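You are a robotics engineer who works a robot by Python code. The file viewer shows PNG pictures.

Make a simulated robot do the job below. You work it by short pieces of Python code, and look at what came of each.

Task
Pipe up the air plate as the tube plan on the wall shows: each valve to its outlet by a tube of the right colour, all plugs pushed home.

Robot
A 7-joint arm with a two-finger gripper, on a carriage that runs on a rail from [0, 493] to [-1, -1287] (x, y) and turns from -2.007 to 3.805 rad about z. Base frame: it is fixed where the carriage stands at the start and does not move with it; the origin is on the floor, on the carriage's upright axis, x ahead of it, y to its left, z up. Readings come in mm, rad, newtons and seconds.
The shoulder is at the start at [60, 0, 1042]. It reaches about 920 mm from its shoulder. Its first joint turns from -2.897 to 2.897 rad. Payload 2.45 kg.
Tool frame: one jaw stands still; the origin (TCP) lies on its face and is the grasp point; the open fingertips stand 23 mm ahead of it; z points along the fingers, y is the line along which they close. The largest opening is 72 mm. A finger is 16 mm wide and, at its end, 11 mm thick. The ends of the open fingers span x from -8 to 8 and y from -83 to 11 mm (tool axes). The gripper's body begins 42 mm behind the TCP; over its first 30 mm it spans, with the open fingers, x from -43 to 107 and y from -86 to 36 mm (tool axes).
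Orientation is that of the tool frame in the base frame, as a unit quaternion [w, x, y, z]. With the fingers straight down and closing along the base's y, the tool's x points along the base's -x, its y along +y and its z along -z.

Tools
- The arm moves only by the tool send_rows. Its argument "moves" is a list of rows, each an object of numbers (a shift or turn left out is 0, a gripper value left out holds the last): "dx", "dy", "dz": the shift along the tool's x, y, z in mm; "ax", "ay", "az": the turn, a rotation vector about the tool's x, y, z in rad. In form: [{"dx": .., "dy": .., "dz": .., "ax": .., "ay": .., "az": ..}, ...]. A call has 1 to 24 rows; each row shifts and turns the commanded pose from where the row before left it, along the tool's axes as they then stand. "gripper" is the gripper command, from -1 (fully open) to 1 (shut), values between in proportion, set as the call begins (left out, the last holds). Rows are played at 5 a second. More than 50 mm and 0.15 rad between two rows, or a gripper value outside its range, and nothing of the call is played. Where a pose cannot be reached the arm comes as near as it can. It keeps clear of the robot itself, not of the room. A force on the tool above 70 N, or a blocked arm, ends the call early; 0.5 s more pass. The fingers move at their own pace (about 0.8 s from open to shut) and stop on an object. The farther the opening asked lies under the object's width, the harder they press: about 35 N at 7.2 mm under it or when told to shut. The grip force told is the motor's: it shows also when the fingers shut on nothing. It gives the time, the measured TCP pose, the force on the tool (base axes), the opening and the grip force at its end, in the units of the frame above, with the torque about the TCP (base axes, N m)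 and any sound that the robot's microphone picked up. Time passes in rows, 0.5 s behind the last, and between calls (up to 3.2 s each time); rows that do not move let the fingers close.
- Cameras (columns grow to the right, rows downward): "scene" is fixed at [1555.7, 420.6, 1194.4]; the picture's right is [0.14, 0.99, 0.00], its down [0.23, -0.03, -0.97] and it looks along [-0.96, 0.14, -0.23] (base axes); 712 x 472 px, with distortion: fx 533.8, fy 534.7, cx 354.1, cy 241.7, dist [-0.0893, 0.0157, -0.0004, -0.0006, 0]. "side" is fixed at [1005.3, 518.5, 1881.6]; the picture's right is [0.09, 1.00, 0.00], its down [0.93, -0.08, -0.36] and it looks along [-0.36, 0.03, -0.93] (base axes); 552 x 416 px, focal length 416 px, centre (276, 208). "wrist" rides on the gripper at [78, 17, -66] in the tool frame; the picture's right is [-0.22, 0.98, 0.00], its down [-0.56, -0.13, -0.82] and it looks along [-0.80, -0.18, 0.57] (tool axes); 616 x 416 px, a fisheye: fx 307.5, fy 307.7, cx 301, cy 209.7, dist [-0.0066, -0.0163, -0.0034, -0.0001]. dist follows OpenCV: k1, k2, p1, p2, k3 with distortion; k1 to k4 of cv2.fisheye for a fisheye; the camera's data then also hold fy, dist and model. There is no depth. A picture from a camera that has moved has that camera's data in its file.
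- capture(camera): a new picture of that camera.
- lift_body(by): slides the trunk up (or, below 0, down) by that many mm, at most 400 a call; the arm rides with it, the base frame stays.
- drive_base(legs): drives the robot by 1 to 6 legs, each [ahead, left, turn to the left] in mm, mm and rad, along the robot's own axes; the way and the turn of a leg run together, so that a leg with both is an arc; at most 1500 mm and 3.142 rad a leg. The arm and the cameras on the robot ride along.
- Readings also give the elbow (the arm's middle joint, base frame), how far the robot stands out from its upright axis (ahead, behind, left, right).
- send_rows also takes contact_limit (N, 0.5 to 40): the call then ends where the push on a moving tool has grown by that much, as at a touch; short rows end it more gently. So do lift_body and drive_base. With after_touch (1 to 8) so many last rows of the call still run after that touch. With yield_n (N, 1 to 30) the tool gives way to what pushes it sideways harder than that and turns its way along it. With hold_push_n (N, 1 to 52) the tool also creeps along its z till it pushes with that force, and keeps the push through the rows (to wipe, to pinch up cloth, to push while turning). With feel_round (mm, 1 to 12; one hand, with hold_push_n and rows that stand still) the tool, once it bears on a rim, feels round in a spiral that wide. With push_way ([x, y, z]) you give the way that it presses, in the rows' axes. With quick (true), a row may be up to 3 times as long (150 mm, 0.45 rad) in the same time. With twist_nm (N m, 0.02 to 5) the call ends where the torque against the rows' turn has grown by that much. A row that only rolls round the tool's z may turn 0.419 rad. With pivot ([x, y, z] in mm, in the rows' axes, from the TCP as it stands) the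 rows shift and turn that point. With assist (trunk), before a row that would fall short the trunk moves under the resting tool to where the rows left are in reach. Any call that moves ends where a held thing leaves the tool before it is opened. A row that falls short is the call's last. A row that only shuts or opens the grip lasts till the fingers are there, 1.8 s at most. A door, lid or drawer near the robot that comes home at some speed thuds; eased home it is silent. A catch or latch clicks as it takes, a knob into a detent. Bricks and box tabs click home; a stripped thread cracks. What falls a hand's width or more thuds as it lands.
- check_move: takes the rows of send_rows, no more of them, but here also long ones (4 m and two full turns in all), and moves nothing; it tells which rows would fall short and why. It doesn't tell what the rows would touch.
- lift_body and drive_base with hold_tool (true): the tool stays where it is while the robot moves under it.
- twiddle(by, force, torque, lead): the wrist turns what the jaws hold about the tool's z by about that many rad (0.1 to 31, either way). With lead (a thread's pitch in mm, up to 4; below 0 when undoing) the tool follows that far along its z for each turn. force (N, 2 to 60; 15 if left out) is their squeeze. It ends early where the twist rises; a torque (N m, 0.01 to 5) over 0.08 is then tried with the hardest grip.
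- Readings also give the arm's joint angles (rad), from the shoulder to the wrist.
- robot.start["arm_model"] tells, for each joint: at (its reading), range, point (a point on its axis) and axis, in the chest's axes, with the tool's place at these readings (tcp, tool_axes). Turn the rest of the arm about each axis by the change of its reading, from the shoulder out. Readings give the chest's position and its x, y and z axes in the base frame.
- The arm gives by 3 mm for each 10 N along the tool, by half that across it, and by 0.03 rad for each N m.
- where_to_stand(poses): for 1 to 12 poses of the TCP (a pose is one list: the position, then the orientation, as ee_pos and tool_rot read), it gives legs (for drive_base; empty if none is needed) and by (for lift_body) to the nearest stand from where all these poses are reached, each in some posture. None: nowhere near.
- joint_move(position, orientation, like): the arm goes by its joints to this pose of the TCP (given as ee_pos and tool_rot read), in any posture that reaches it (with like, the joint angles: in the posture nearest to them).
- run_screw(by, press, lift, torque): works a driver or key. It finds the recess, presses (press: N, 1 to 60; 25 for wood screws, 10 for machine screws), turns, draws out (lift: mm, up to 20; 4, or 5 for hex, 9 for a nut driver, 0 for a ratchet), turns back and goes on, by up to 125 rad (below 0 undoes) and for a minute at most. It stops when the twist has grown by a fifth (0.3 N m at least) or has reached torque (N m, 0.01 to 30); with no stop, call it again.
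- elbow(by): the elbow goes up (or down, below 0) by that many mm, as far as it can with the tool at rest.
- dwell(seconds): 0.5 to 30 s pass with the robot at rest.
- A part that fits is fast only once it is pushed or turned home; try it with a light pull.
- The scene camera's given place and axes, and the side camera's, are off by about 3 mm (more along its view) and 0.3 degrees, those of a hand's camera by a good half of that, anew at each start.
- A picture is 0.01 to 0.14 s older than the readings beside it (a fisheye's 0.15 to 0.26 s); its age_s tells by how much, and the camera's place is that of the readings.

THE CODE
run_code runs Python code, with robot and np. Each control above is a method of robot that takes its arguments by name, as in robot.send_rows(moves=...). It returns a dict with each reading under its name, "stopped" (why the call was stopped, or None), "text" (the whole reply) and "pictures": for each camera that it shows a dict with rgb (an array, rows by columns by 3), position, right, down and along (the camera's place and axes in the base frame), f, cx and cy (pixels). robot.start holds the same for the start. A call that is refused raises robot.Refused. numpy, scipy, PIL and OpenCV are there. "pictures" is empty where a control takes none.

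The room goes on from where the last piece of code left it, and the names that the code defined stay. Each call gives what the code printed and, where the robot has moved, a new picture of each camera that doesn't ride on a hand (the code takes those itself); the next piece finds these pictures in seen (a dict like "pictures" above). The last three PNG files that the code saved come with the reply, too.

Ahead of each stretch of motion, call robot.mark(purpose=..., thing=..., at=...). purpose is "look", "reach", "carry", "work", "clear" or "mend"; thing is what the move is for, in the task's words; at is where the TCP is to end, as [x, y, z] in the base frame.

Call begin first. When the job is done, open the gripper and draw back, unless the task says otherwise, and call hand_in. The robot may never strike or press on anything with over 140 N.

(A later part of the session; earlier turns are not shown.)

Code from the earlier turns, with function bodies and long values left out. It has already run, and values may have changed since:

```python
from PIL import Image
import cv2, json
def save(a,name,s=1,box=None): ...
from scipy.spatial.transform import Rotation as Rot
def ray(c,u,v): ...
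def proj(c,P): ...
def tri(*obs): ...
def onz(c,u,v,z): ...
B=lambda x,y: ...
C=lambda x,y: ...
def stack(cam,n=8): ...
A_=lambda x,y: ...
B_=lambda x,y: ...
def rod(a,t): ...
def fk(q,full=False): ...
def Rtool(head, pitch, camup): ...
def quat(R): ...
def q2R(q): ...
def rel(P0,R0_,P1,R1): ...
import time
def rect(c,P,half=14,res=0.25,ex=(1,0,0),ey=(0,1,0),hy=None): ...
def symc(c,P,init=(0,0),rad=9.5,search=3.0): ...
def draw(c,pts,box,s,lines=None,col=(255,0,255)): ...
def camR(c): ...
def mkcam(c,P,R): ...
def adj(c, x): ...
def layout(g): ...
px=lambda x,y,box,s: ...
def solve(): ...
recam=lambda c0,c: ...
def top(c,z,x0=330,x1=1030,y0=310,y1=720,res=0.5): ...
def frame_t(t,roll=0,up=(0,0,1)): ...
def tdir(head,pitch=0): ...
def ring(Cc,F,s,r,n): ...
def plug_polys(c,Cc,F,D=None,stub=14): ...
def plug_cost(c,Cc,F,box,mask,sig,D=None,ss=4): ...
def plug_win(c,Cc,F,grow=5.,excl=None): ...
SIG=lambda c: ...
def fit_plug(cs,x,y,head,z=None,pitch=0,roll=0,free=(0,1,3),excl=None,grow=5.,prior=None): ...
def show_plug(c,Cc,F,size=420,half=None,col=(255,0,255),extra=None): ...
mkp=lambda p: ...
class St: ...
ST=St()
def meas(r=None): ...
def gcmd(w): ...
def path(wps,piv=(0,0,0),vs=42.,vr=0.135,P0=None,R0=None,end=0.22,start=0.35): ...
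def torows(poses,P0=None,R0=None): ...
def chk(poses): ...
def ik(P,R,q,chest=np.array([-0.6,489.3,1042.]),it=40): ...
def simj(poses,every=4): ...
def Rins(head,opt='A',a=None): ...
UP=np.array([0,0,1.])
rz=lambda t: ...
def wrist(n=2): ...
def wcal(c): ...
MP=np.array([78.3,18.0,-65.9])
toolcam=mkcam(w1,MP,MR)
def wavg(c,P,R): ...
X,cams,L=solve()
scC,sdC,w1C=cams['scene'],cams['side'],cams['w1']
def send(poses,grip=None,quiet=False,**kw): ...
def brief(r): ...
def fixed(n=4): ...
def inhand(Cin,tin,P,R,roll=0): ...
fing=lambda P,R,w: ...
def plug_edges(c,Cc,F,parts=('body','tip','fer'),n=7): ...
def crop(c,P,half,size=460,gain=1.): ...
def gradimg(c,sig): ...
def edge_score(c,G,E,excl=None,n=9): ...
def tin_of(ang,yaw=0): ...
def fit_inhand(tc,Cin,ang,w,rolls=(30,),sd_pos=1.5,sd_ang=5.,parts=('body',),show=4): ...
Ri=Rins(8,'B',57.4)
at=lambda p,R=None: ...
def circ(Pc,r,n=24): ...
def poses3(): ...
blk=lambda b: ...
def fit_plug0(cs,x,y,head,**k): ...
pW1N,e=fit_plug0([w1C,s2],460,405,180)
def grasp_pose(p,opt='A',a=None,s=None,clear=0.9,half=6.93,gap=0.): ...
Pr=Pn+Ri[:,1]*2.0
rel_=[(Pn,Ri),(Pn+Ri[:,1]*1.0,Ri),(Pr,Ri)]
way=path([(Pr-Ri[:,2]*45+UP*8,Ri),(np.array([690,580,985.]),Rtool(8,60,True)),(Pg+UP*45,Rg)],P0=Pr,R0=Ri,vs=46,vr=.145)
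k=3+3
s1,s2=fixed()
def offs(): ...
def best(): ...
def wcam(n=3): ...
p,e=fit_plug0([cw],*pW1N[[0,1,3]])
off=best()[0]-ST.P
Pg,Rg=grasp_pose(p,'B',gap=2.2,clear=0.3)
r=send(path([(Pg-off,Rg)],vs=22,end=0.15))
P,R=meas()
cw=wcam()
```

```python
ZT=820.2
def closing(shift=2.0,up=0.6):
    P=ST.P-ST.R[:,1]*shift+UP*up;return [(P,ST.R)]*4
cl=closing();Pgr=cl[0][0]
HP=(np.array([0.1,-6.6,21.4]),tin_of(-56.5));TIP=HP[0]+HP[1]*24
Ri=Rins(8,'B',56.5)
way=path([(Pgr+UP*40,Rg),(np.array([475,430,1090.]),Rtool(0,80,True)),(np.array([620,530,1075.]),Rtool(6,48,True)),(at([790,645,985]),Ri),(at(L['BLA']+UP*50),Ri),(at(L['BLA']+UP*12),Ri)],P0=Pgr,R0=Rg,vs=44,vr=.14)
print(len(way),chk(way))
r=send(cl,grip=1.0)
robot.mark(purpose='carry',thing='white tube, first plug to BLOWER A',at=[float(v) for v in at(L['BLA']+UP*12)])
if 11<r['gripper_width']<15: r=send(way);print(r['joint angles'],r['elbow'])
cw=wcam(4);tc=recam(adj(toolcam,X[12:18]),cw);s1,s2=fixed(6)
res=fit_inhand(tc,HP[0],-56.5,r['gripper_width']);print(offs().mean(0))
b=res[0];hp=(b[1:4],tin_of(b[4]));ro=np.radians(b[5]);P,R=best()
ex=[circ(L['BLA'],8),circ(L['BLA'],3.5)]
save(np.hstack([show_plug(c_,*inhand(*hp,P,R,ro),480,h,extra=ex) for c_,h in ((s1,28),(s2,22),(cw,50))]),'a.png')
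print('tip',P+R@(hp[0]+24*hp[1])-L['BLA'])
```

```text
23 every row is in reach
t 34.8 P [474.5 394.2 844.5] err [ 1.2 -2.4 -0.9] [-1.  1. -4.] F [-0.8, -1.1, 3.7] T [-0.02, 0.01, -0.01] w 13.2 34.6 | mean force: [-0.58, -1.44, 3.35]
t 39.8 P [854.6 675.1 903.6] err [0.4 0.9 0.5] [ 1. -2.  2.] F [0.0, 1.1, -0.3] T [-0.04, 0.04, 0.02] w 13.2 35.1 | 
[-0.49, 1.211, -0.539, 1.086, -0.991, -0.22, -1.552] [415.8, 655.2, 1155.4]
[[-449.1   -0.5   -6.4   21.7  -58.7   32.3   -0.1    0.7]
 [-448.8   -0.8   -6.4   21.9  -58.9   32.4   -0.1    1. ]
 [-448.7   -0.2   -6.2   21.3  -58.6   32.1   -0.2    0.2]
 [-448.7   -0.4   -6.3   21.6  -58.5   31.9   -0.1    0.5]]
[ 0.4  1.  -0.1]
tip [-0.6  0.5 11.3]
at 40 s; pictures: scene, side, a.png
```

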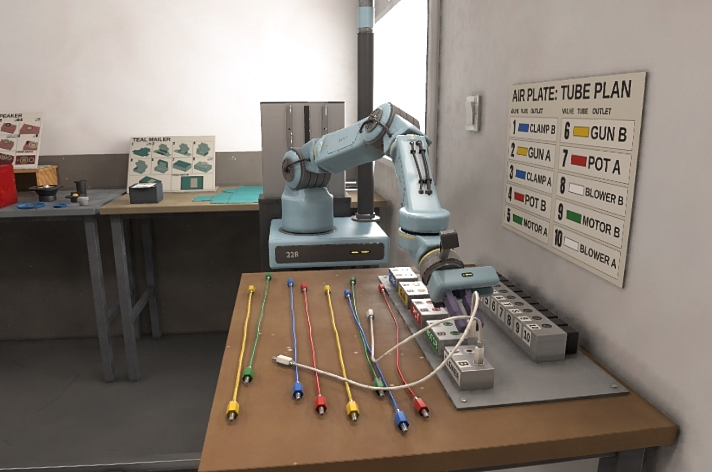

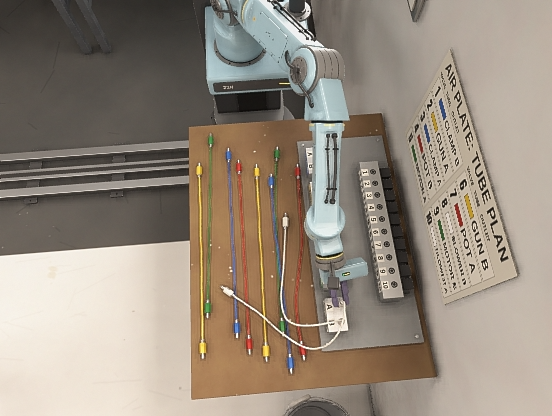

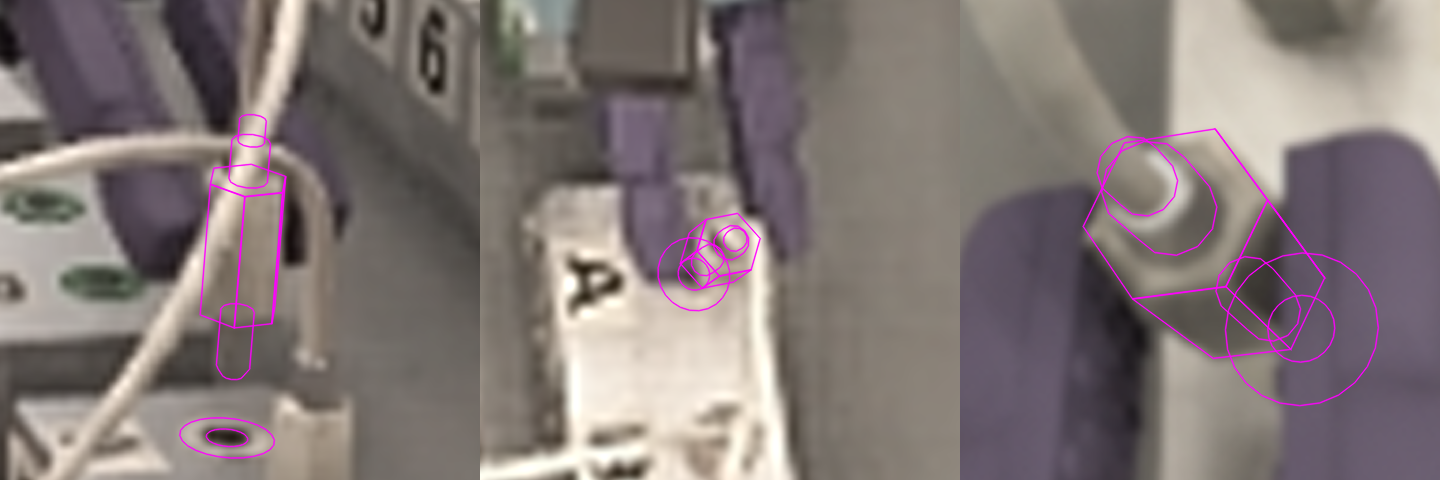

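```python
src='''
import numpy as np
from scipy.linalg import solve
NS=24;LP=31.;LT=477-38.   # segments; plug segment = body front to ferrule end; tube length
ZT=820.0
BOX=[((310,319,700),(1048,900,820)),((390,634,815),(970,880,824))]+[((679.85+105.1*j-39,651.5,820),(679.85+105.1*j+39,697.5,855)) for j in range(-2,3)]+[((505,793,820),(861,840,870)),((510,838,820),(850,866,858)),((0,900,500),(1500,1000,1600))]
BC=np.array([(np.array(a)+b)/2 for a,b in BOX]);BH=np.array([(np.array(b)-a)/2 for a,b in BOX])
HAND=[((0,-25,-57),(20,61,15)),((-30,0,-60),(13,17,15)),((87.6,19,-73),(15,14,15)),((0,0,-130),(38,38,58)),((0,5.5,-10),(8,5.5,33)),((0,-19,-10),(8,5.5,33)),((55,12,-88),(30,4,5))]
HC=np.array([h[0] for h in HAND],float);HH=np.array([h[1] for h in HAND],float)
def boxsdf(x,C,H):
    d=x[:,None]-C[None];q=np.abs(d)-H[None];o=np.maximum(q,0);n=np.linalg.norm(o,axis=2);m=q.max(2)
    s=n+np.minimum(m,0);g=np.where((n>0)[...,None],o/np.maximum(n,1e-9)[...,None],(q==m[...,None])*1.)*np.sign(d)
    return s,g
class Rod:
    def __init__(s,x,ell=100.,mp=200.,mu=0.7,gj=0.7,damp=2.0):
        s.x=np.array(x,float);s.v=np.zeros_like(s.x);n=len(x);s.n=n
        s.l=np.r_[LP,np.full(NS,LT/NS),LP];s.mu=mu;s.EI=ell**3*9810;s.GJ=gj*s.EI;s.damp=damp
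        m=np.zeros(n);m[1:-2]+=LT/NS/2;m[2:-1]+=LT/NS/2;m[0]+=mp*.65;m[1]+=mp*.35;m[-1]+=mp*.65;m[-2]+=mp*.35;s.m=m
        D=np.zeros((n-1,n));D[np.arange(n-1),np.arange(n-1)]=-1;D[np.arange(n-1),np.arange(1,n)]=1;s.D=D
        Bm=np.diff(D/s.l[:,None],axis=0);lb=np.full(n-2,LT/NS);lb[0]=lb[-1]=LT/NS*0.75
        s.Kb=Bm.T@(Bm*(s.EI/lb)[:,None]);s.K3=np.kron(s.Kb,np.eye(3));s.D3=np.kron(D,np.eye(3))
        s.r=np.full(n,2.3);s.r[[0,1,-1,-2]]=6.;s.ks=s.EI/(LT/NS)**3*150;s.kc=9810*400.
        s.caps=None;s.tw=None;s.th=0.;s.hand=None
    def copy(s):
        import copy;return copy.deepcopy(s)
    def contacts(s,x):
        d,g=boxsdf(x,BC,BH)
        if s.hand is not None:
            P,R=s.hand;d2,g2=boxsdf((x-P)@R,HC,HH);d2[s.nohand]=99;d=np.hstack([d,d2]);g=np.concatenate([g,g2@R.T],1)
        return d-s.r[:,None],g
    def segc(s,x):
        # tube segments against obstacle capsules (a,b,r)
        A,B,rr=s.caps;p=x[:-1];d1=np.diff(x,axis=0);d2=B-A
        mid=(p+d1/2)[:,None]-(A+d2/2)[None];near=np.linalg.norm(mid,axis=2)<(np.linalg.norm(d2,axis=1)[None]+s.l[:,None])/2+rr[None]+4
        I,J=np.nonzero(near)
        if len(I)==0: return I,np.zeros(0),np.zeros(0),np.zeros((0,3))
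        r=p[I]-A[J];u=d1[I];w=d2[J];a=(u*u).sum(1);e=(w*w).sum(1);f=(w*r).sum(1);c=(u*r).sum(1);b=(u*w).sum(1)
        t=np.clip((b*f-c*e)/np.maximum(a*e-b*b,1e-6),0,1);q=np.clip((b*t+f)/e,0,1);t=np.clip((b*q-c)/a,0,1)
        dv=r+u*t[:,None]-w*q[:,None];dn=np.linalg.norm(dv,axis=1);pen=rr[J]+3.-dn;k=pen>0
        return I[k],t[k],pen[k],(dv/np.maximum(dn,1e-9)[:,None])[k]
    def twist(s,x):
        e=np.diff(x,axis=0);le=np.linalg.norm(e,axis=1);t=e/le[:,None];u=s.tw[0]
        cs=1+(t[:-1]*t[1:]).sum(1)
        for i in range(len(t)-1): u=u-(u@t[i+1])/cs[i]*(t[i]+t[i+1])
        th=np.arctan2(np.cross(u,s.tw[1])@t[-1],u@s.tw[1]);th+=2*np.pi*np.round((s.th-th)/(2*np.pi))
        kb=2*np.cross(t[:-1],t[1:])/cs[:,None];ge=np.zeros_like(e);ge[:-1]+=kb/(2*le[:-1,None]);ge[1:]+=kb/(2*le[1:,None])
        return th,s.D.T@ge
    def step(s,fix,h=0.025,its=6):
        n=s.n;x0=s.x;xt=x0+h*s.v/(1+h*s.damp);free=np.ones(n,bool);x=xt.copy()
        for i,p in fix.items(): free[i]=False;x[i]=p
        f3=np.repeat(free,3);d,g=s.contacts(x0);Nf=s.kc*np.maximum(-d,0)*s.mu;Nf[:,len(BC):]=0
        k=Nf.argmax(1);Nn=Nf.sum(1);nn=g[np.arange(n),k];T=np.eye(3)[None]-nn[:,:,None]*nn[:,None,:];eps=0.03
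        def ev(x,H=False):
            e=s.D@x;le=np.linalg.norm(e,axis=1);t=e/le[:,None];st=le-s.l;d,g=s.contacts(x);pen=np.maximum(-d,0)
            u=np.einsum('ijk,ik->ij',T,x-x0);un=np.sqrt((u*u).sum(1)+eps**2);Kx=s.Kb@(x-x0[0])
            E=.5*(s.m*((x-xt)**2).sum(1)).sum()/h**2+9810*(s.m*(x[:,2]-820)).sum()+.5*((x-x0[0])*Kx).sum()+.5*s.ks*(st**2).sum()+.5*s.kc*(pen**2).sum()+(Nn*un).sum()
            if s.tw is not None: th,gt=s.twist(x);E+=.5*s.GJ/LT*th**2
            if s.caps is not None: I,tt,pp,dv=s.segc(x);E+=.5*s.kc*(pp**2).sum()
            if not H: return E
            G=s.m[:,None]*(x-xt)/h**2+Kx+s.D.T@(s.ks*st[:,None]*t)-s.kc*(pen[...,None]*g).sum(1)+(Nn/un)[:,None]*u;G[:,2]+=9810*s.m
            tt3=t[:,:,None]*t[:,None,:];He=s.ks*(tt3+(st/le)[:,None,None]*(np.eye(3)-tt3)*np.where(st<0,.9,1)[:,None,None])
            Hn=(s.m/h**2)[:,None,None]*np.eye(3)+s.kc*np.einsum('ij,ijk,ijl->ikl',(pen>0)*1.,g,g)+(Nn/un)[:,None,None]*T
            Hn[:-1]+=He;Hn[1:]+=He;M=s.K3.copy().reshape(n,3,n,3);ii=np.arange(n)
            M[ii,:,ii,:]+=Hn;M[ii[:-1],:,ii[1:],:]-=He;M[ii[1:],:,ii[:-1],:]-=He;M=M.reshape(3*n,3*n)
            if s.tw is not None: G+=s.GJ/LT*th*gt;M+=s.GJ/LT*np.outer(gt.ravel(),gt.ravel())
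            if s.caps is not None:
                for i,t_,p_,d_ in zip(I,tt,pp,dv):
                    j=np.r_[d_*(1-t_),d_*t_];G[i:i+2]-=s.kc*p_*j.reshape(2,3);M[3*i:3*i+6,3*i:3*i+6]+=s.kc*np.outer(j,j)
            return E,G.ravel(),M
        for it in range(its):
            E,G,M=ev(x,True);dx=np.zeros(3*n);dx[f3]=-np.linalg.solve(M[np.ix_(f3,f3)],G[f3])
            if dx@G>0: dx[f3]=-np.linalg.solve(M[np.ix_(f3,f3)]+np.eye(f3.sum())*s.ks*.01,G[f3])
            dx=dx.reshape(n,3);a=min(1,6/np.abs(dx).max())
            while a>1e-3 and ev(x+a*dx)>E: a*=.4
            x=x+a*dx
            if np.abs(dx).max()<0.02: break
        if s.tw is not None: s.th=s.twist(x)[0]
        s.v=(x-x0)/h;s.x=x
    def flip(s):
        s.x=s.x[::-1].copy();s.v=s.v[::-1].copy();return s
    def run(s,poses,P0,R0,HP,anch=False,sub=8,settle=3,tw0=None,rec=None):
        from scipy.spatial.transform import Rotation as Rot
        C,t=HP;s.nohand=np.arange(s.n)<3;P,R=P0,R0
        if anch:
            u=R[:,1]*1.;e=np.diff(s.x,axis=0);tt=e/np.linalg.norm(e,axis=1)[:,None];u=u-(u@tt[0])*tt[0]
            if s.tw is None:
                for i in range(len(tt)-1): u=u-(u@tt[i+1])/(1+tt[i]@tt[i+1])*(tt[i]+tt[i+1])
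                a=tw0 or 0.;s.tw=[R[:,1],u*np.cos(a)+np.cross(tt[-1],u)*np.sin(a)];s.th=a
        fe={s.n-1:s.x[-1].copy(),s.n-2:s.x[-2].copy()} if anch else {}
        for P1,R1 in list(poses)+[poses[-1]]*settle:
            rv=Rot.from_matrix(R.T@R1).as_rotvec()
            for k in range(1,sub+1):
                Pk=P+(P1-P)*k/sub;Rk=R@Rot.from_rotvec(rv*k/sub).as_matrix();s.hand=(Pk,Rk)
                if s.tw is not None: s.tw[0]=Rk[:,1]
                s.step({0:Pk+Rk@(C+12*t),1:Pk+Rk@(C-19*t),**fe},0.2/sub)
            P,R=P1,R1
            if rec is not None: rec.append(s.x.copy())
        return s
    def end(s):
        e=s.x[-1]-s.x[-2];e/=np.linalg.norm(e);c=s.x[-1]-12*e
        return np.r_[c,np.degrees(np.arctan2(e[1],e[0])),-np.degrees(np.arcsin(e[2]))]
def lay(pts,z=None):
    # pts: from the held plug's centre to the other plug's centre
    from scipy.interpolate import CubicSpline
    p=np.array(pts,float)
    if p.shape[1]==2: p=np.c_[p,np.full(len(p),ZT+2.3)];p[[0,-1],2]=ZT+6
    u=np.r_[0,np.cumsum(np.linalg.norm(np.diff(p,axis=0),axis=1))];f=CubicSpline(u,p,bc_type='natural')
    uu=np.linspace(0,u[-1],300);q=f(uu);sl=np.r_[0,np.cumsum(np.linalg.norm(np.diff(q,axis=0),axis=1))]
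    sn=np.r_[-12,19+np.arange(NS+1)*LT/NS,489]*sl[-1]/477
    return f(np.interp(sn,np.r_[-50,sl,sl[-1]+50],np.r_[-50,uu,uu[-1]+50]))
'''
open('rodsim.py','w').write(src);exec(open('rodsim.py').read().replace('ZT=820.0','ZT0=820.0').replace('ZT+','ZT0+'))
import os;print(os.cpu_count())
# episode 2: the present tube
ep2=dict(x=lay([(461.4,403.2),(700,404),(937.5,404)]),poses=way,P0=Pgr,R0=Rg,HP=HP)
t0=time.time();rd=Rod(ep2['x']).run(way,Pgr,Rg,HP);print(time.time()-t0,rd.end())
def ovl(rods,cs=None,boxes=((225,265,585,445),(185,120,440,400)),sc=(2.4,2.2),cols=((255,0,255),(0,255,255),(255,128,0),(0,255,0))):
    out=[]
    for c,bx,s in zip(cs or (s1,s2),boxes,sc):
        im=draw(c,None,bx,s)
        for i,x in enumerate(rods):
            u=(proj(c,x)-bx[:2]+.5)*s-.5;cv2.polylines(im,[(u*16).round().astype(np.int32)],False,cols[i%len(cols)],1,cv2.LINE_AA,4)
        out.append(im)
    H=max(o.shape[0] for o in out);return np.hstack([np.pad(o,((0,H-o.shape[0]),(0,0),(0,0))) for o in out])
save(ovl([rd.x]),'a.png');save(top(s2,826),'b.png')
```

```text
2
0.9755434989929199 [ 836.8  408.2  825.7 -128.    -0.7]
at 40 s; pictures: a.png, b.png
```

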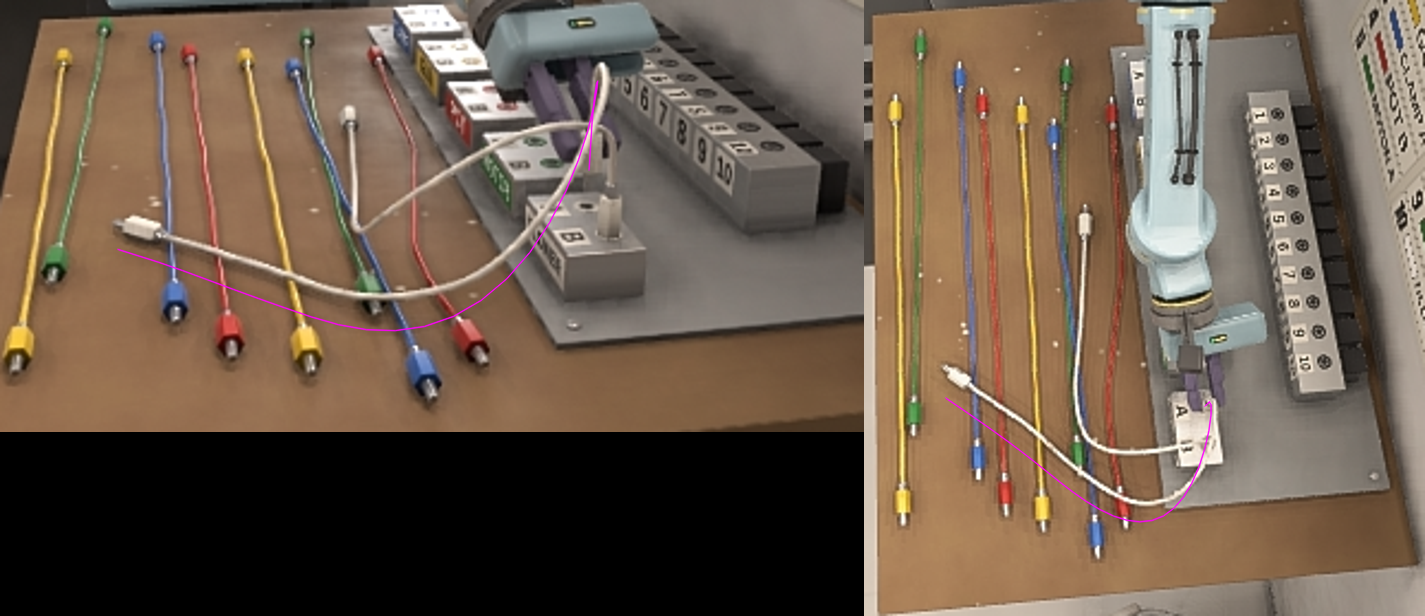

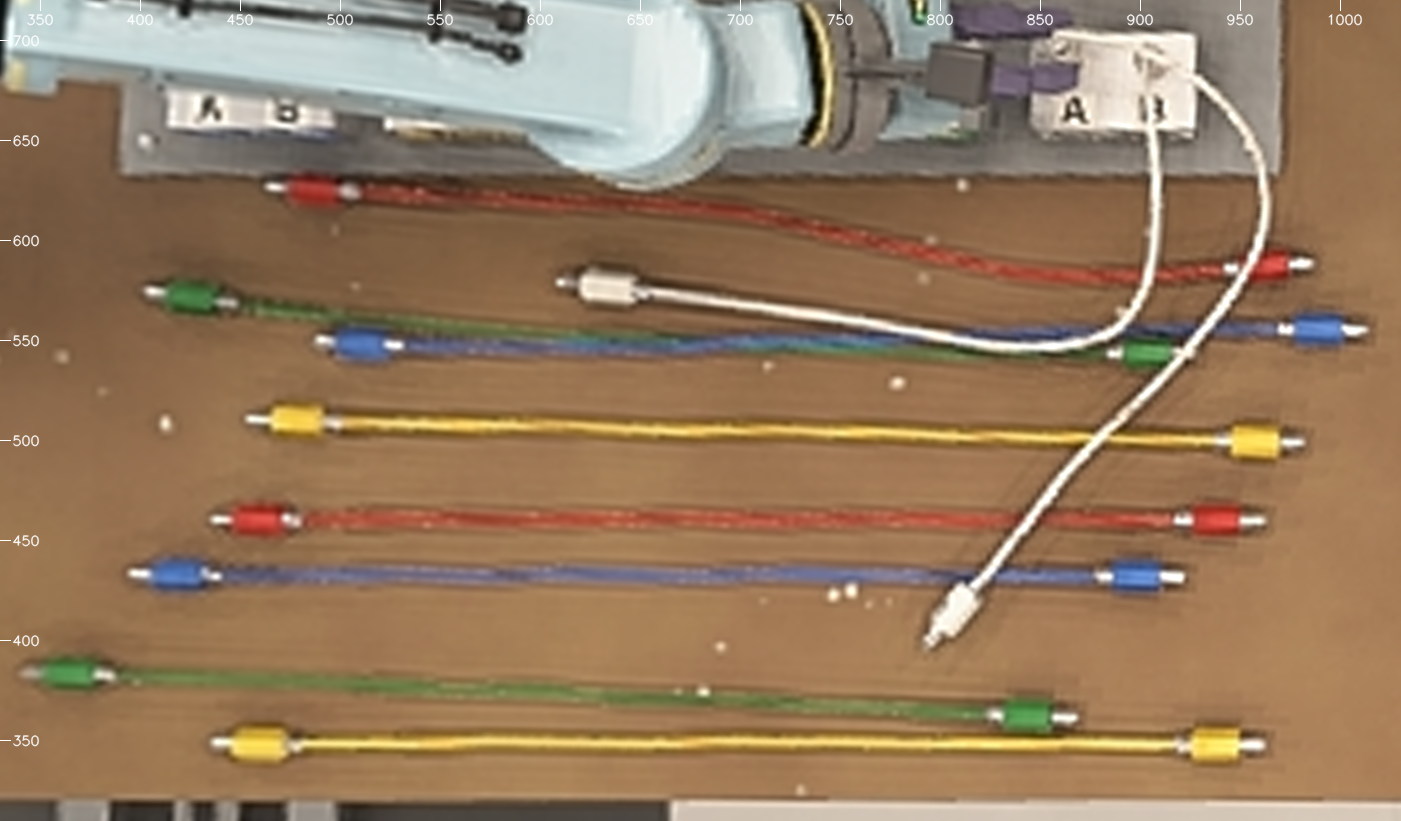

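```python
Rg1=Rtool(20,56,False);Pg1=np.array([848.9,618.5,844.3]);Ri1=Rins(8,'B',58);HP1=(np.array([0.1,-6.5,21.2]),tin_of(-57.4))
a1=path([(Pg1+UP*25+[-3,-2,0],Rg1),(np.array([800,590,1040.]),Rg1)],vs=30,P0=Pg1,R0=Rg1)
a2=path([(np.array([775,615,1095.]),Rtool(14,44,False)@rz(-90)),(np.array([745,655,1130.]),Ri1)],vr=0.145,P0=a1[-1][0],R0=Rg1)
Ri1b=Rins(8,'B',57.4);T1=HP1[0]+24*HP1[1];at1=lambda p:np.array(p,float)-Ri1b@T1
a3=path([(at1([875,678,985]),Ri1b),(at1(L['BLB']+UP*45),Ri1b),(at1(L['BLB']+UP*10),Ri1b)],vs=32,P0=a2[-1][0],R0=Ri1)+[(at1(L['BLB']-UP*h),Ri1b) for h in (0,6,12)]
xW2=lay([(862.5,616),(780,592),(680,577),(580,568),(490,548),(395,526)])
tubeW2=[(905,648),(908,600),(897,560),(850,546),(780,556),(700,569)];tubeW1=[(925,682),(962,630),(955,580),(920,540),(870,488),(830,440)]
def px_top(pts): return proj(sdC,[[x,y,826] for x,y in pts])
def dist_poly(uv,poly):
    d=np.diff(poly,axis=0);t=np.clip(((uv[:,None]-poly[None,:-1])*d).sum(2)/(d*d).sum(1),0,1)
    return np.linalg.norm(uv[:,None]-poly[None,:-1]-t[...,None]*d,axis=2).min(1)
hang=np.array([(762,50),(730,27),(680,40),(620,90),(575,190),(545,290),(528,430),(517,560)])/4+[250,120]
scW2=np.array([(580,125),(500,148),(420,195),(362,230)])/2.4+[225,265];scW1=np.array([(601,65),(570,195),(500,265),(390,296),(260,265)])/2.4+[225,265]
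def trial(ell,mp,mu,damp=2.):
    r1=Rod(xW2,ell,mp,mu,damp=damp).run(a1,Pg1,Rg1,HP1).run(a2,*a1[-1],HP1);e1=r1.end();h=dist_poly(hang,proj(scC,r1.x)).mean()*1.6
    r1.run(a3,*a2[-1],HP1);r2=Rod(ep2['x'],ell,mp,mu,damp=damp).run(ep2['poses'],ep2['P0'],ep2['R0'],ep2['HP'])
    d=[h,dist_poly(px_top(tubeW2),proj(sdC,r1.x)).mean()*2.5,dist_poly(scW2,proj(scC,r1.x)).mean()*1.4,dist_poly(px_top(tubeW1),proj(sdC,r2.x)).mean()*2.5,dist_poly(scW1,proj(scC,r2.x)).mean()*1.4]
    print(ell,mp,mu,damp,e1,r1.end()[[0,1,3]],r2.end()[[0,1,3]],np.array(d));return r1,r2
for ell,mp,mu in [(100,200,.7),(85,200,.7),(70,200,.7),(85,400,.7),(85,100,.7),(85,200,.4),(70,100,.7),(70,400,.7)]: trial(ell,mp,mu)
```

```text
100 200 0.7 2.0 [ 520.3  536.3  832.4 -155.3   35. ] [ 536.7  544.2 -173.8] [ 836.8  408.2 -128. ] [10.2 52.8 25.5 18.4 11.6]
85 200 0.7 2.0 [ 512.1  541.4  829.8 -156.3   20.9] [ 535.   548.5 -161.6] [816.3 390.3 -94.8] [16.2 52.6 17.5 22.8  8.7]
70 200 0.7 2.0 [ 508.2  544.2  827.2 -159.4    7.8] [ 531.2  551.2 -163.4] [835.  401.5 -19.4] [ 23.8  56.7  14.9 103.2  44.3]
85 400 0.7 2.0 [ 495.6  540.5  830.3 -157.6   24.9] [ 523.4  549.2 -162.9] [836.4 392.7 -70.2] [17.3 57.4 17.8 31.2 12.2]
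85 100 0.7 2.0 [ 529.6  543.4  829.2 -154.9   17. ] [ 545.   547.6 -160.4] [ 803.9  389.9 -106.2] [17.3 48.4 16.9 19.6  7.6]
85 200 0.4 2.0 [ 532.8  542.6  828.4 -154.2   14.1] [ 546.2  546.6 -160.5] [ 803.9  390.1 -106.4] [17.9 46.5 16.6 18.1  7.1]
70 100 0.7 2.0 [ 530.1  547.7  826.2 -157.9    2.5] [ 542.7  551.3 -163.2] [821.7 393.9 -36.8] [ 25.8  48.3  13.6 106.2  43.2]
70 400 0.7 2.0 [ 486.9  541.5  827.9 -159.7   13. ] [ 517.1  550.6 -164. ] [848.3 406.1  -8.1] [23.4 63.  17.1 99.2 44.1]
at 40 s; pictures: none, as the robot has not moved
```

```python
def run2(s,poses,P0,R0,HP,anch=False,sub=8,settle=3,rec=None,thmax=None):
    C,t=HP;s.nohand=np.arange(s.n)<3;P,R=P0,R0
    thmax=thmax or (s.thfix if anch else s.thfree)
    def retarget(th):
        e=np.diff(s.x,axis=0);tt=e/np.linalg.norm(e,axis=1)[:,None];u=R_[:,1]-(R_[:,1]@tt[0])*tt[0]
        for i in range(len(tt)-1): u=u-(u@tt[i+1])/(1+tt[i]@tt[i+1])*(tt[i]+tt[i+1])
        s.tw=[R_[:,1],u*np.cos(th)+np.cross(tt[-1],u)*np.sin(th)];s.th=th
    R_=R;retarget(s.th)
    fe={s.n-1:s.x[-1].copy(),s.n-2:s.x[-2].copy()} if anch else {}
    for P1,R1 in list(poses)+[poses[-1]]*settle:
        rv=Rot.from_matrix(R.T@R1).as_rotvec()
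        for k in range(1,sub+1):
            Pk=P+(P1-P)*k/sub;R_=R@Rot.from_rotvec(rv*k/sub).as_matrix();s.hand=(Pk,R_);s.tw[0]=R_[:,1]
            s.step({0:Pk+R_@(C+12*t),1:Pk+R_@(C-19*t),**fe},0.2/sub)
            lim=thmax
            if not anch:
                zz=s.x[-2:,2]-826;lim=thmax*(1 if zz.max()<4 else .3 if zz.min()<1 else 0)
            retarget(np.clip(s.th,-lim,lim))
        P,R=P1,R1
        if rec is not None: rec.append(s.x.copy())
    return s
Rod.run=run2;Rod.thfix=99.
def trial(ell,mp,mu,th,damp=2.,gj=.7):
    Rod.thfree=th
    r1=Rod(xW2,ell,mp,mu,gj,damp).run(a1,Pg1,Rg1,HP1).run(a2,*a1[-1],HP1);e1=r1.end();h=dist_poly(hang,proj(scC,r1.x)).mean()*1.6;xh=r1.x.copy()
    r1.run(a3,*a2[-1],HP1);r2=Rod(ep2['x'],ell,mp,mu,gj,damp).run(ep2['poses'],ep2['P0'],ep2['R0'],ep2['HP'])
    d=[h,dist_poly(px_top(tubeW2),proj(sdC,r1.x)).mean()*2.5,dist_poly(scW2,proj(scC,r1.x)).mean()*1.4,dist_poly(px_top(tubeW1),proj(sdC,r2.x)).mean()*2.5,dist_poly(scW1,proj(scC,r2.x)).mean()*1.4]
    print(ell,mp,mu,th,e1,r1.end()[[0,1,3]],r2.end()[[0,1,3]],np.array(d));return r1,r2,xh
for a in [(90,100,.7,.5),(90,100,.7,1.5),(90,100,.7,4),(90,100,.3,1.5),(100,60,.5,1.5),(90,60,.3,.5)]: r1,r2,xh=trial(*a)
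print(xh[::2].T)
```

```text
90 100 0.7 0.5 [ 533.2  541.3  830.1 -156.    21.9] [ 545.5  545.  -162. ] [ 802.2  392.2 -116.9] [12.3 51.  20.1  9.5  6.1]
90 100 0.7 1.5 [ 536.9  541.1  830.1 -159.2   21.6] [ 545.5  544.4 -162. ] [ 802.3  391.7 -115.7] [10.3 49.5 19.8 10.4  8. ]
90 100 0.7 4 [ 538.9  540.4  830.5 -165.2   23.7] [ 546.9  544.1 -161.9] [ 802.3  391.7 -115.7] [ 9.4 45.7 18.7 10.4  8. ]
90 100 0.3 1.5 [ 567.7  538.1  829.5 -166.5   18.8] [ 563.4  543.6 -172.4] [ 788.   392.4 -134.2] [ 9.3 31.5 15.9 11.2 13.1]
100 60 0.5 1.5 [ 565.4  531.8  832.5 -169.    34.6] [ 565.5  535.7 -172.2] [ 817.3  397.6 -133.2] [15.7 36.7 22.9 18.5 14.7]
90 60 0.3 0.5 [ 574.9  537.2  829.4 -166.1   18.3] [ 564.3  546.2 -177.1] [ 787.   391.6 -129.5] [ 9.  31.9 16.2  7.6 11. ]
[[ 762.1  756.9  740.6  728.8  722.   717.3  712.9  707.1  698.4  685.   665.5  639.8  609.   563.9]
 [ 664.   654.7  623.5  601.1  588.4  581.2  576.6  573.   569.5  565.3  560.   553.3  545.6  534.5]
 [1106.9 1152.8 1151.8 1125.8 1092.2 1056.7 1020.6  984.7  949.3  915.6  885.1  860.1  842.   825.7]]
at 40 s; pictures: none, as the robot has not moved
```

```python
for a in [(90,100,.15,1.5),(90,100,.15,4),(90,200,.15,4),(95,200,.25,4),(88,30,.3,4),(90,100,.3,4,.5,1.5),(95,300,.15,1),(90,100,.08,1)]: r1,r2,xh=trial(*a)
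```

```text
90 100 0.15 1.5 [ 593.2  531.7  829.3 -167.3   17.9] [588.7 538.1 174.5] [ 794.   378.1 -140.6] [10.5 26.5 12.3 24.7 17.4]
90 100 0.15 4 [ 593.6  531.8  829.5 -167.8   18.7] [600.2 540.3 175.3] [ 794.   378.1 -140.6] [10.6 19.1  8.8 24.7 17.4]
90 200 0.15 4 [ 581.7  535.1  828.9 -167.7   17. ] [585.6 540.5 179.5] [ 793.   387.8 -142. ] [10.4 23.2 11.2 20.8 16.5]
95 200 0.25 4 [ 561.3  534.7  830.6 -168.3   25.6] [ 563.9  538.9 -173.2] [ 803.6  393.4 -138.5] [12.6 32.6 18.5 20.1 15.8]
88 30 0.3 4 [ 584.9  538.1  829.5 -168.9   18.2] [ 590.6  544.9 -173.5] [ 775.6  383.9 -133. ] [ 9.8 15.2  7.4 13.5 14. ]
90 100 0.3 4 [ 578.3  538.6  829.9 -169.9   20.9] [ 608.8  549.9 -175.9] [ 787.2  392.8 -138.1] [10.9  7.7  3.4 14.5 14.4]
95 300 0.15 1 [ 569.6  532.9  829.3 -164.2   20.3] [565.3 536.  178.2] [ 824.8  392.8 -139. ] [10.  38.7 20.3 26.3 17.3]
90 100 0.08 1 [ 612.8  521.2  829.1 -163.7   17.2] [ 582.2  494.5 -174.9] [ 853.1  308.  -114.5] [10.1 36.4 14.4 47.  27.8]
at 40 s; pictures: none, as the robot has not moved
```

```python
ENS=[dict(ell=90,mp=100,mu=.7,gj=.8,damp=2.),dict(ell=90,mp=100,mu=.3,gj=1.3,damp=.7),dict(ell=96,mp=130,mu=.45,gj=1.,damp=1.5)];Rod.thfree=2.5
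SH=np.array([59.4,489.3,1042])
def reach(e):
    o=[]
    for opt in 'AB':
        P,R=grasp_pose(np.r_[e[:2],826.2,e[3],0,0],opt);o.append(np.linalg.norm(P-R[:,2]*181.6-SH))
    return np.array(o)
base=[Rod(ep2['x'],**k).run(ep2['poses'],ep2['P0'],ep2['R0'],ep2['HP']) for k in ENS]
print([b.end() for b in base])
HP=(np.array([-0.3,-6.5,21.5]),tin_of(-58.3));TIP=HP[0]+24*HP[1];Ri=Rins(8,'B',58.3)
def tryway(base,way,HP,P0=None,R0=None,**k):
    P0=ST.P if P0 is None else P0;R0=ST.R if R0 is None else R0
    rs=[b.copy().run(way,P0,R0,HP,**k) for b in base]
    if not k.get('anch'): print(len(way),'rows;',' | '.join('%.0f %.0f z%.0f h%.0f p%.0f r%.0f/%.0f'%(*r_.end(),*reach(r_.end())) for r_ in rs))
    return rs
end_=[(at(L['BLA']+UP*50),Ri),(at(L['BLA']+UP*12),Ri)]
cands={}
for nm,w_ in dict(a=[(790,600,1050),(680,540,1150),(610,510,1140),(690,560,1030),(810,640,945)],
                  b=[(780,600,1040),(660,540,1120),(590,520,1100),(690,570,1010),(810,645,940)],
                  c=[(780,620,1050),(660,590,1130),(570,580,1120),(680,600,1020),(810,655,940)],
                  d=[(760,590,1030),(620,500,1080),(540,470,1050),(660,540,990),(810,645,935)]).items():
    cands[nm]=path([(at(q),Ri) for q in w_]+end_,vs=44);print(nm,end=' ');rs=tryway(base,cands[nm],HP)
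    cands[nm+'_r']=rs
save(ovl([cands[k+'_r'][2].x for k in 'abcd']),'a.png')
```

```text
[array([ 802.3,  391.6,  825.8, -115.5,   -0.6]), array([ 787.4,  392.8,  825.8, -137.2,   -0.6]), array([ 800. ,  394.7,  825.8, -133. ,   -0.7])]
a 23 rows; 774 376 z826 h-54 p-1 r625/655 | 744 296 z815 h-110 p11 r736/738 | 768 369 z826 h-62 p-1 r637/664
b 23 rows; 779 382 z826 h-50 p-1 r623/654 | 749 364 z826 h-134 p-1 r794/777 | 762 355 z826 h-69 p-1 r646/670
c 23 rows; 732 410 z826 h-125 p-1 r759/745 | 720 418 z826 h-155 p-1 r798/769 | 730 386 z826 h-69 p-1 r617/639
d 24 rows; 761 380 z826 h-113 p-1 r758/754 | 763 351 z826 h-126 p-1 r791/779 | 754 384 z826 h-134 p-1 r799/781
at 40 s; pictures: a.png
```

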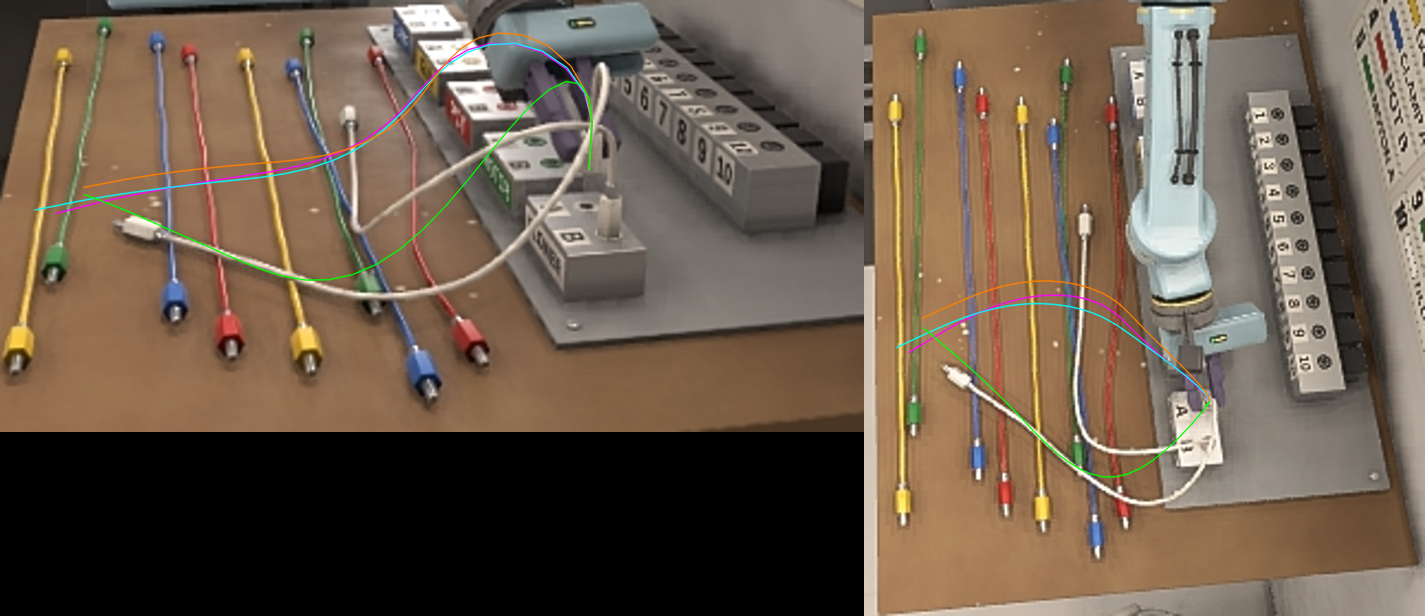

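```python
Ri=Rins(-5,'B',58.3);end_=[(at(L['BLA']+UP*50),Ri),(at(L['BLA']+UP*12),Ri)]
def W(q,roll=0,head=None,R=None):
    R=(Ri if R is None else R);R=R if head is None else rz(head)@R
    R=R@rz(roll);return (at(q,R),R)
for nm,w_ in dict(a=[W((790,640,1050),10),W((680,590,1210),25),W((620,590,1210),25),W((650,590,1130),20),W((770,620,1030),5),W((845,665,950))],
                  b=[W((790,640,1050),10),W((680,590,1190),30),W((600,590,1190),30),W((640,600,1120),25),W((770,630,1030),10),W((845,670,950))],
                  c=[W((780,640,1050),10),W((660,600,1190),30),W((570,580,1180),30),W((640,590,1100),25),W((780,620,1020),10),W((850,665,950))],
                  d=[W((780,640,1050)),W((660,600,1190)),W((560,560,1180)),W((640,570,1100)),W((780,610,1020)),W((850,665,950))]).items():
    cands[nm]=path(w_+end_,vs=42);print(nm,end=' ');rs=tryway(base,cands[nm],HP)
    cands[nm+'_r']=rs
print(-(Ri@rz(25))@HP[1])
save(ovl([cands[k+'_r'][2].x for k in 'abcd']),'a.png')
```

```text
a 25 rows; 636 542 z826 h178 p-1 r734/693 | 608 545 z826 h-177 p-1 r707/667 | 603 524 z826 h-177 p-1 r700/660
b 25 rows; 685 459 z826 h-80 p-1 r609/620 | 649 412 z826 h-86 p-1 r581/591 | 678 466 z826 h-72 p-1 r583/598
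c 26 rows; 667 459 z826 h-89 p-1 r616/620 | 641 410 z826 h-89 p-1 r581/589 | 657 465 z826 h-79 p-1 r581/591
d 27 rows; 687 547 z826 h-164 p-1 r782/745 | 669 575 z826 h-174 p-1 r771/731 | 681 605 z826 h-166 p-1 r787/748
[-0.1 -0.4  0.9]
at 40 s; pictures: a.png
```

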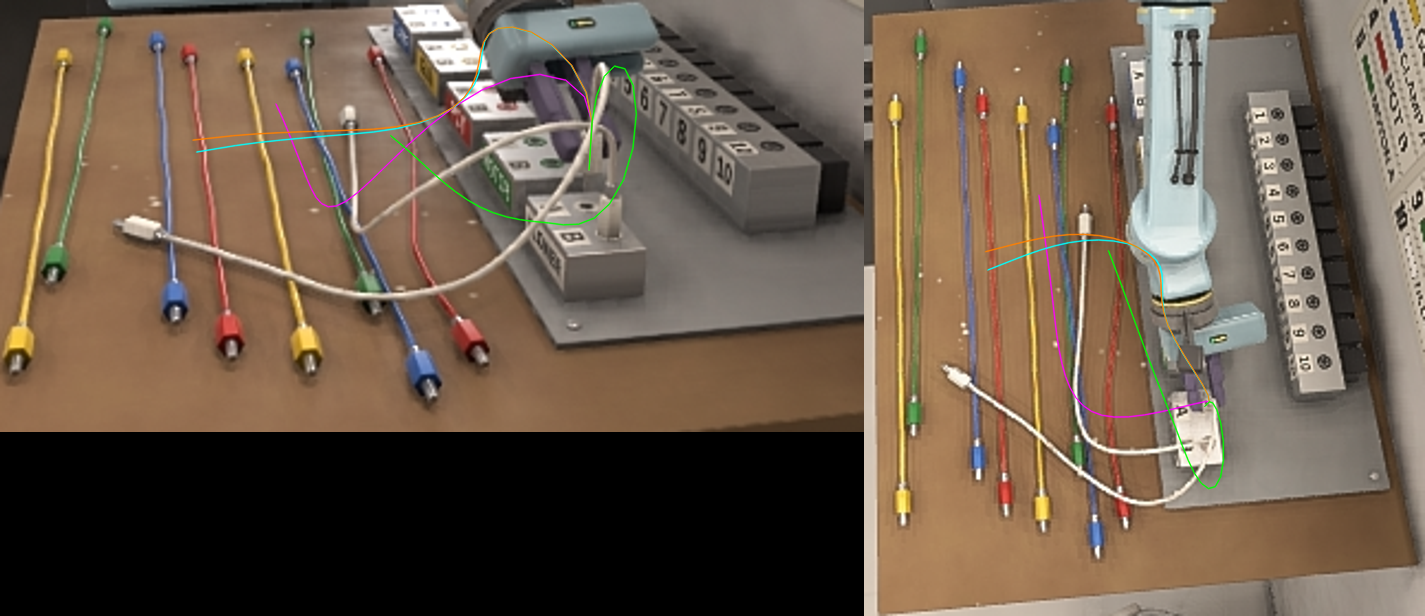

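```python
def W(q,tau=0,az=-90,R=None):
    R=(Ri if R is None else R);a=np.radians(az)
    R=Rot.from_rotvec(np.radians(tau)*np.array([-np.sin(a),np.cos(a),0])).as_matrix()@R;return (at(q,R),R)
Ri=Rins(0,'B',58.3);end_=[(at(L['BLA']+UP*50),Ri),(at(L['BLA']+UP*12),Ri)]
for nm,w_ in dict(a=[W((790,620,1050),10),W((690,555,1200),20),W((625,545,1205),20,-80),W((655,545,1130),15,-80),W((770,585,1030),5),W((845,655,950))],
                  b=[W((790,620,1050),10),W((690,555,1200),20),W((610,545,1205),20,-80),W((650,555,1130),15,-70),W((770,600,1030),5,-60),W((845,660,950))],
                  c=[W((780,610,1060),10),W((660,545,1195),20,-80),W((610,540,1190),20,-75),W((680,555,1100),12,-70),W((800,615,1000),4,-60)],
                  d=[W((780,610,1060),10),W((660,555,1195),20,-80),W((595,555,1190),20,-75),W((680,570,1100),12,-70),W((800,625,1000),4,-60)]).items():
    cands[nm]=path(w_+end_,vs=42);print(nm,end=' ');rs=tryway(base,cands[nm],HP)
    cands[nm+'_r']=rs;cands[nm+'_w']=w_
save(ovl([cands[k+'_r'][2].x for k in 'abcd']),'a.png')
```

```text
a 25 rows; 697 464 z826 h-147 p-1 r768/740 | 663 506 z826 h-167 p-1 r755/718 | 650 493 z826 h-169 p-1 r743/706
b 25 rows; 690 477 z826 h-154 p-1 r769/738 | 650 507 z826 h-167 p-1 r743/706 | 635 494 z826 h-170 p-1 r728/691
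c 25 rows; 697 441 z826 h-77 p-1 r609/624 | 631 378 z826 h-109 p-1 r620/617 | 696 477 z826 h-162 p-1 r783/749
d 25 rows; 690 454 z826 h-79 p-1 r612/623 | 712 484 z826 h-166 p-1 r802/766 | 686 489 z826 h-165 p-1 r776/741
at 40 s; pictures: a.png
```

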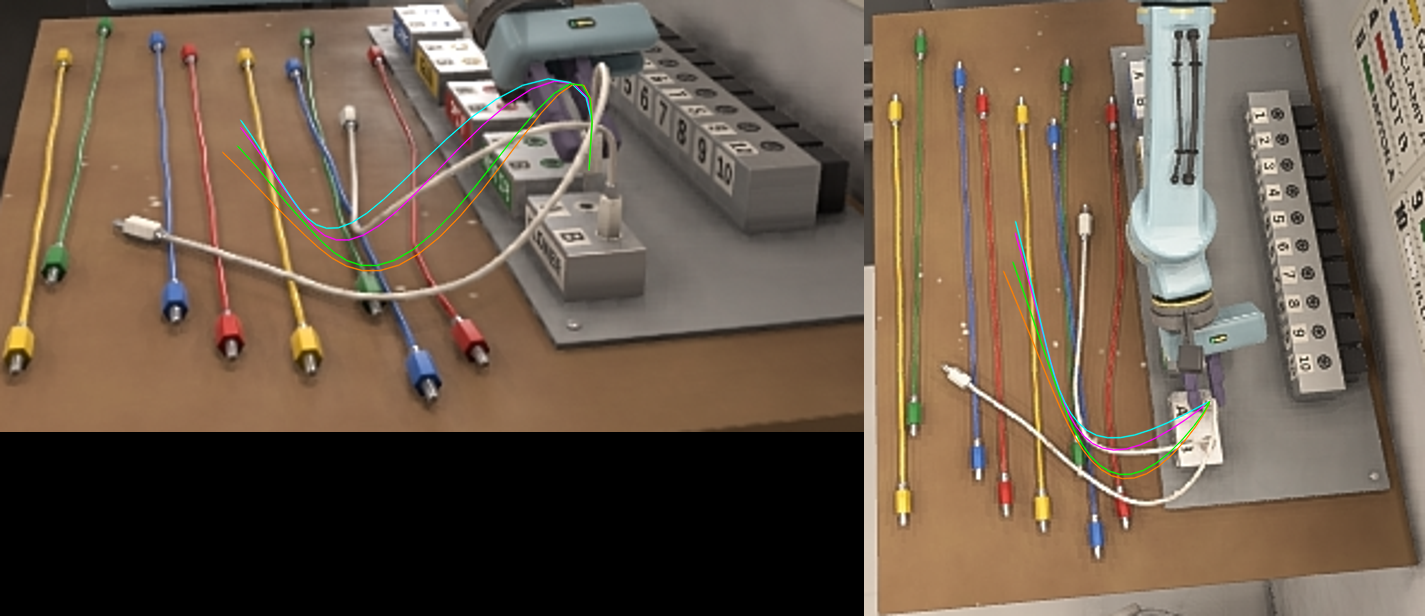

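```python
w_=[W((790,620,1050),10),W((690,555,1195),20),W((600,540,1210),20,-85)]
ps=path(w_,vs=42);print(chk(ps));rs=tryway(base,ps,HP,settle=10)
robot.mark(purpose='mend',thing='white tube: lay its loose end within reach',at=[float(v) for v in ps[-1][0]])
r=send(ps);print(r['joint angles'],r['elbow'])
s1,s2=fixed(3)
save(ovl([r_.x for r_ in rs],boxes=((225,60,585,445),(185,120,440,400)),sc=(2,2.7)),'a.png')
```

```text
every row is in reach
14 rows; 608 453 z842 h86 p90 r582/556 | 616 461 z841 h58 p88 r515/508 | 610 449 z847 h72 p89 r548/531
t 43.2 P [ 582.1  520.1 1239.6] err [-0.8 -1.6 -2.1] [ 4. -3. -0.] F [-0.1, -0.1, -0.7] T [-0.03, -0.01, 0.01] w 13.2 35.2 | 
[-0.449, 0.07, -0.48, 1.972, -1.848, -0.286, -0.829] [125.6, 503.9, 1443.4]
at 47 s; pictures: scene, side, a.png
```

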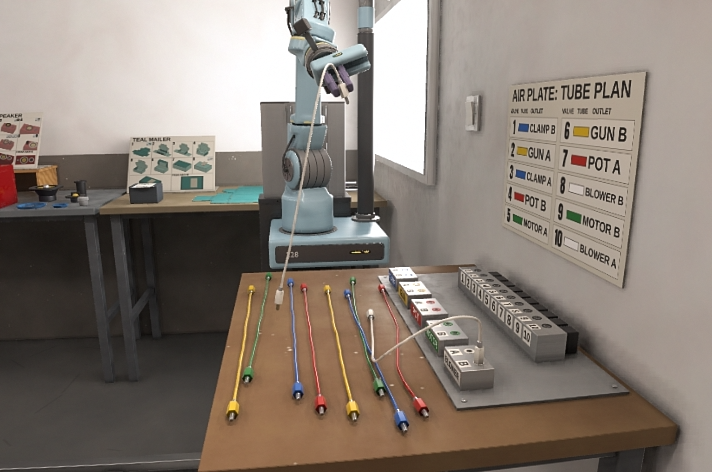

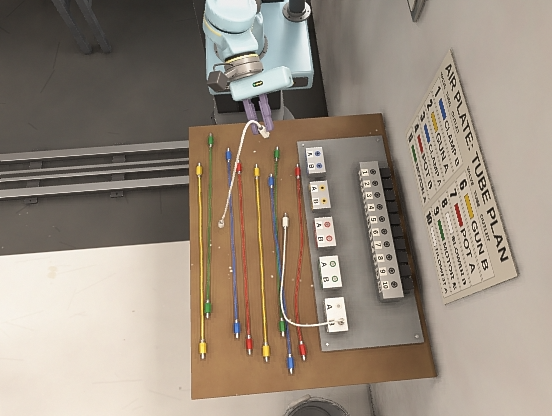

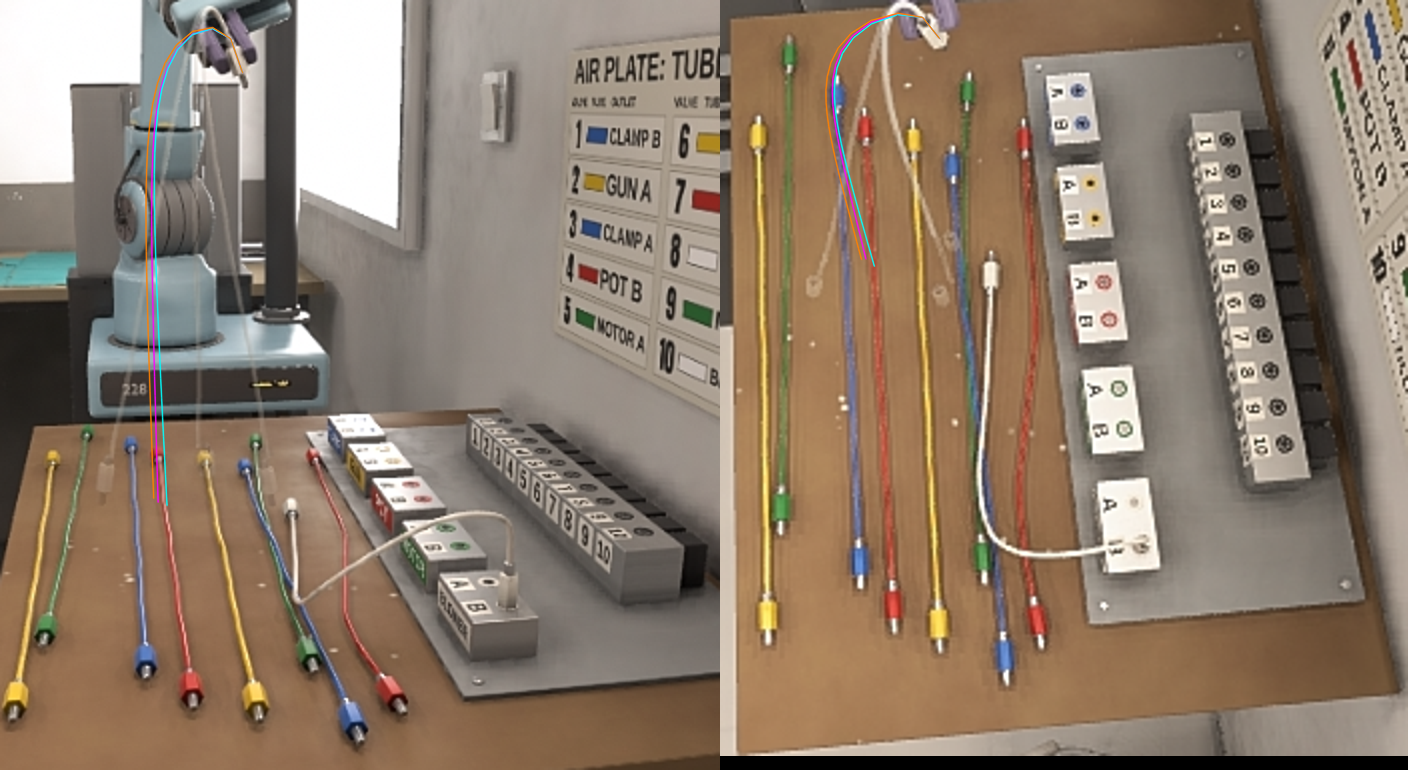

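```python
ims=[]
for k in range(3):
    mx=None
    for i in range(7):
        r_=robot.capture(camera='side');a=r_['pictures']['side']['rgb'];mx=a if mx is None else np.maximum(mx,a)
    ims.append(np.array(Image.fromarray(mx[110:270,190:320]).resize((455,560),Image.BICUBIC)))
save(np.hstack(ims),'a.png')
```

```text
at 53 s; pictures: a.png
```

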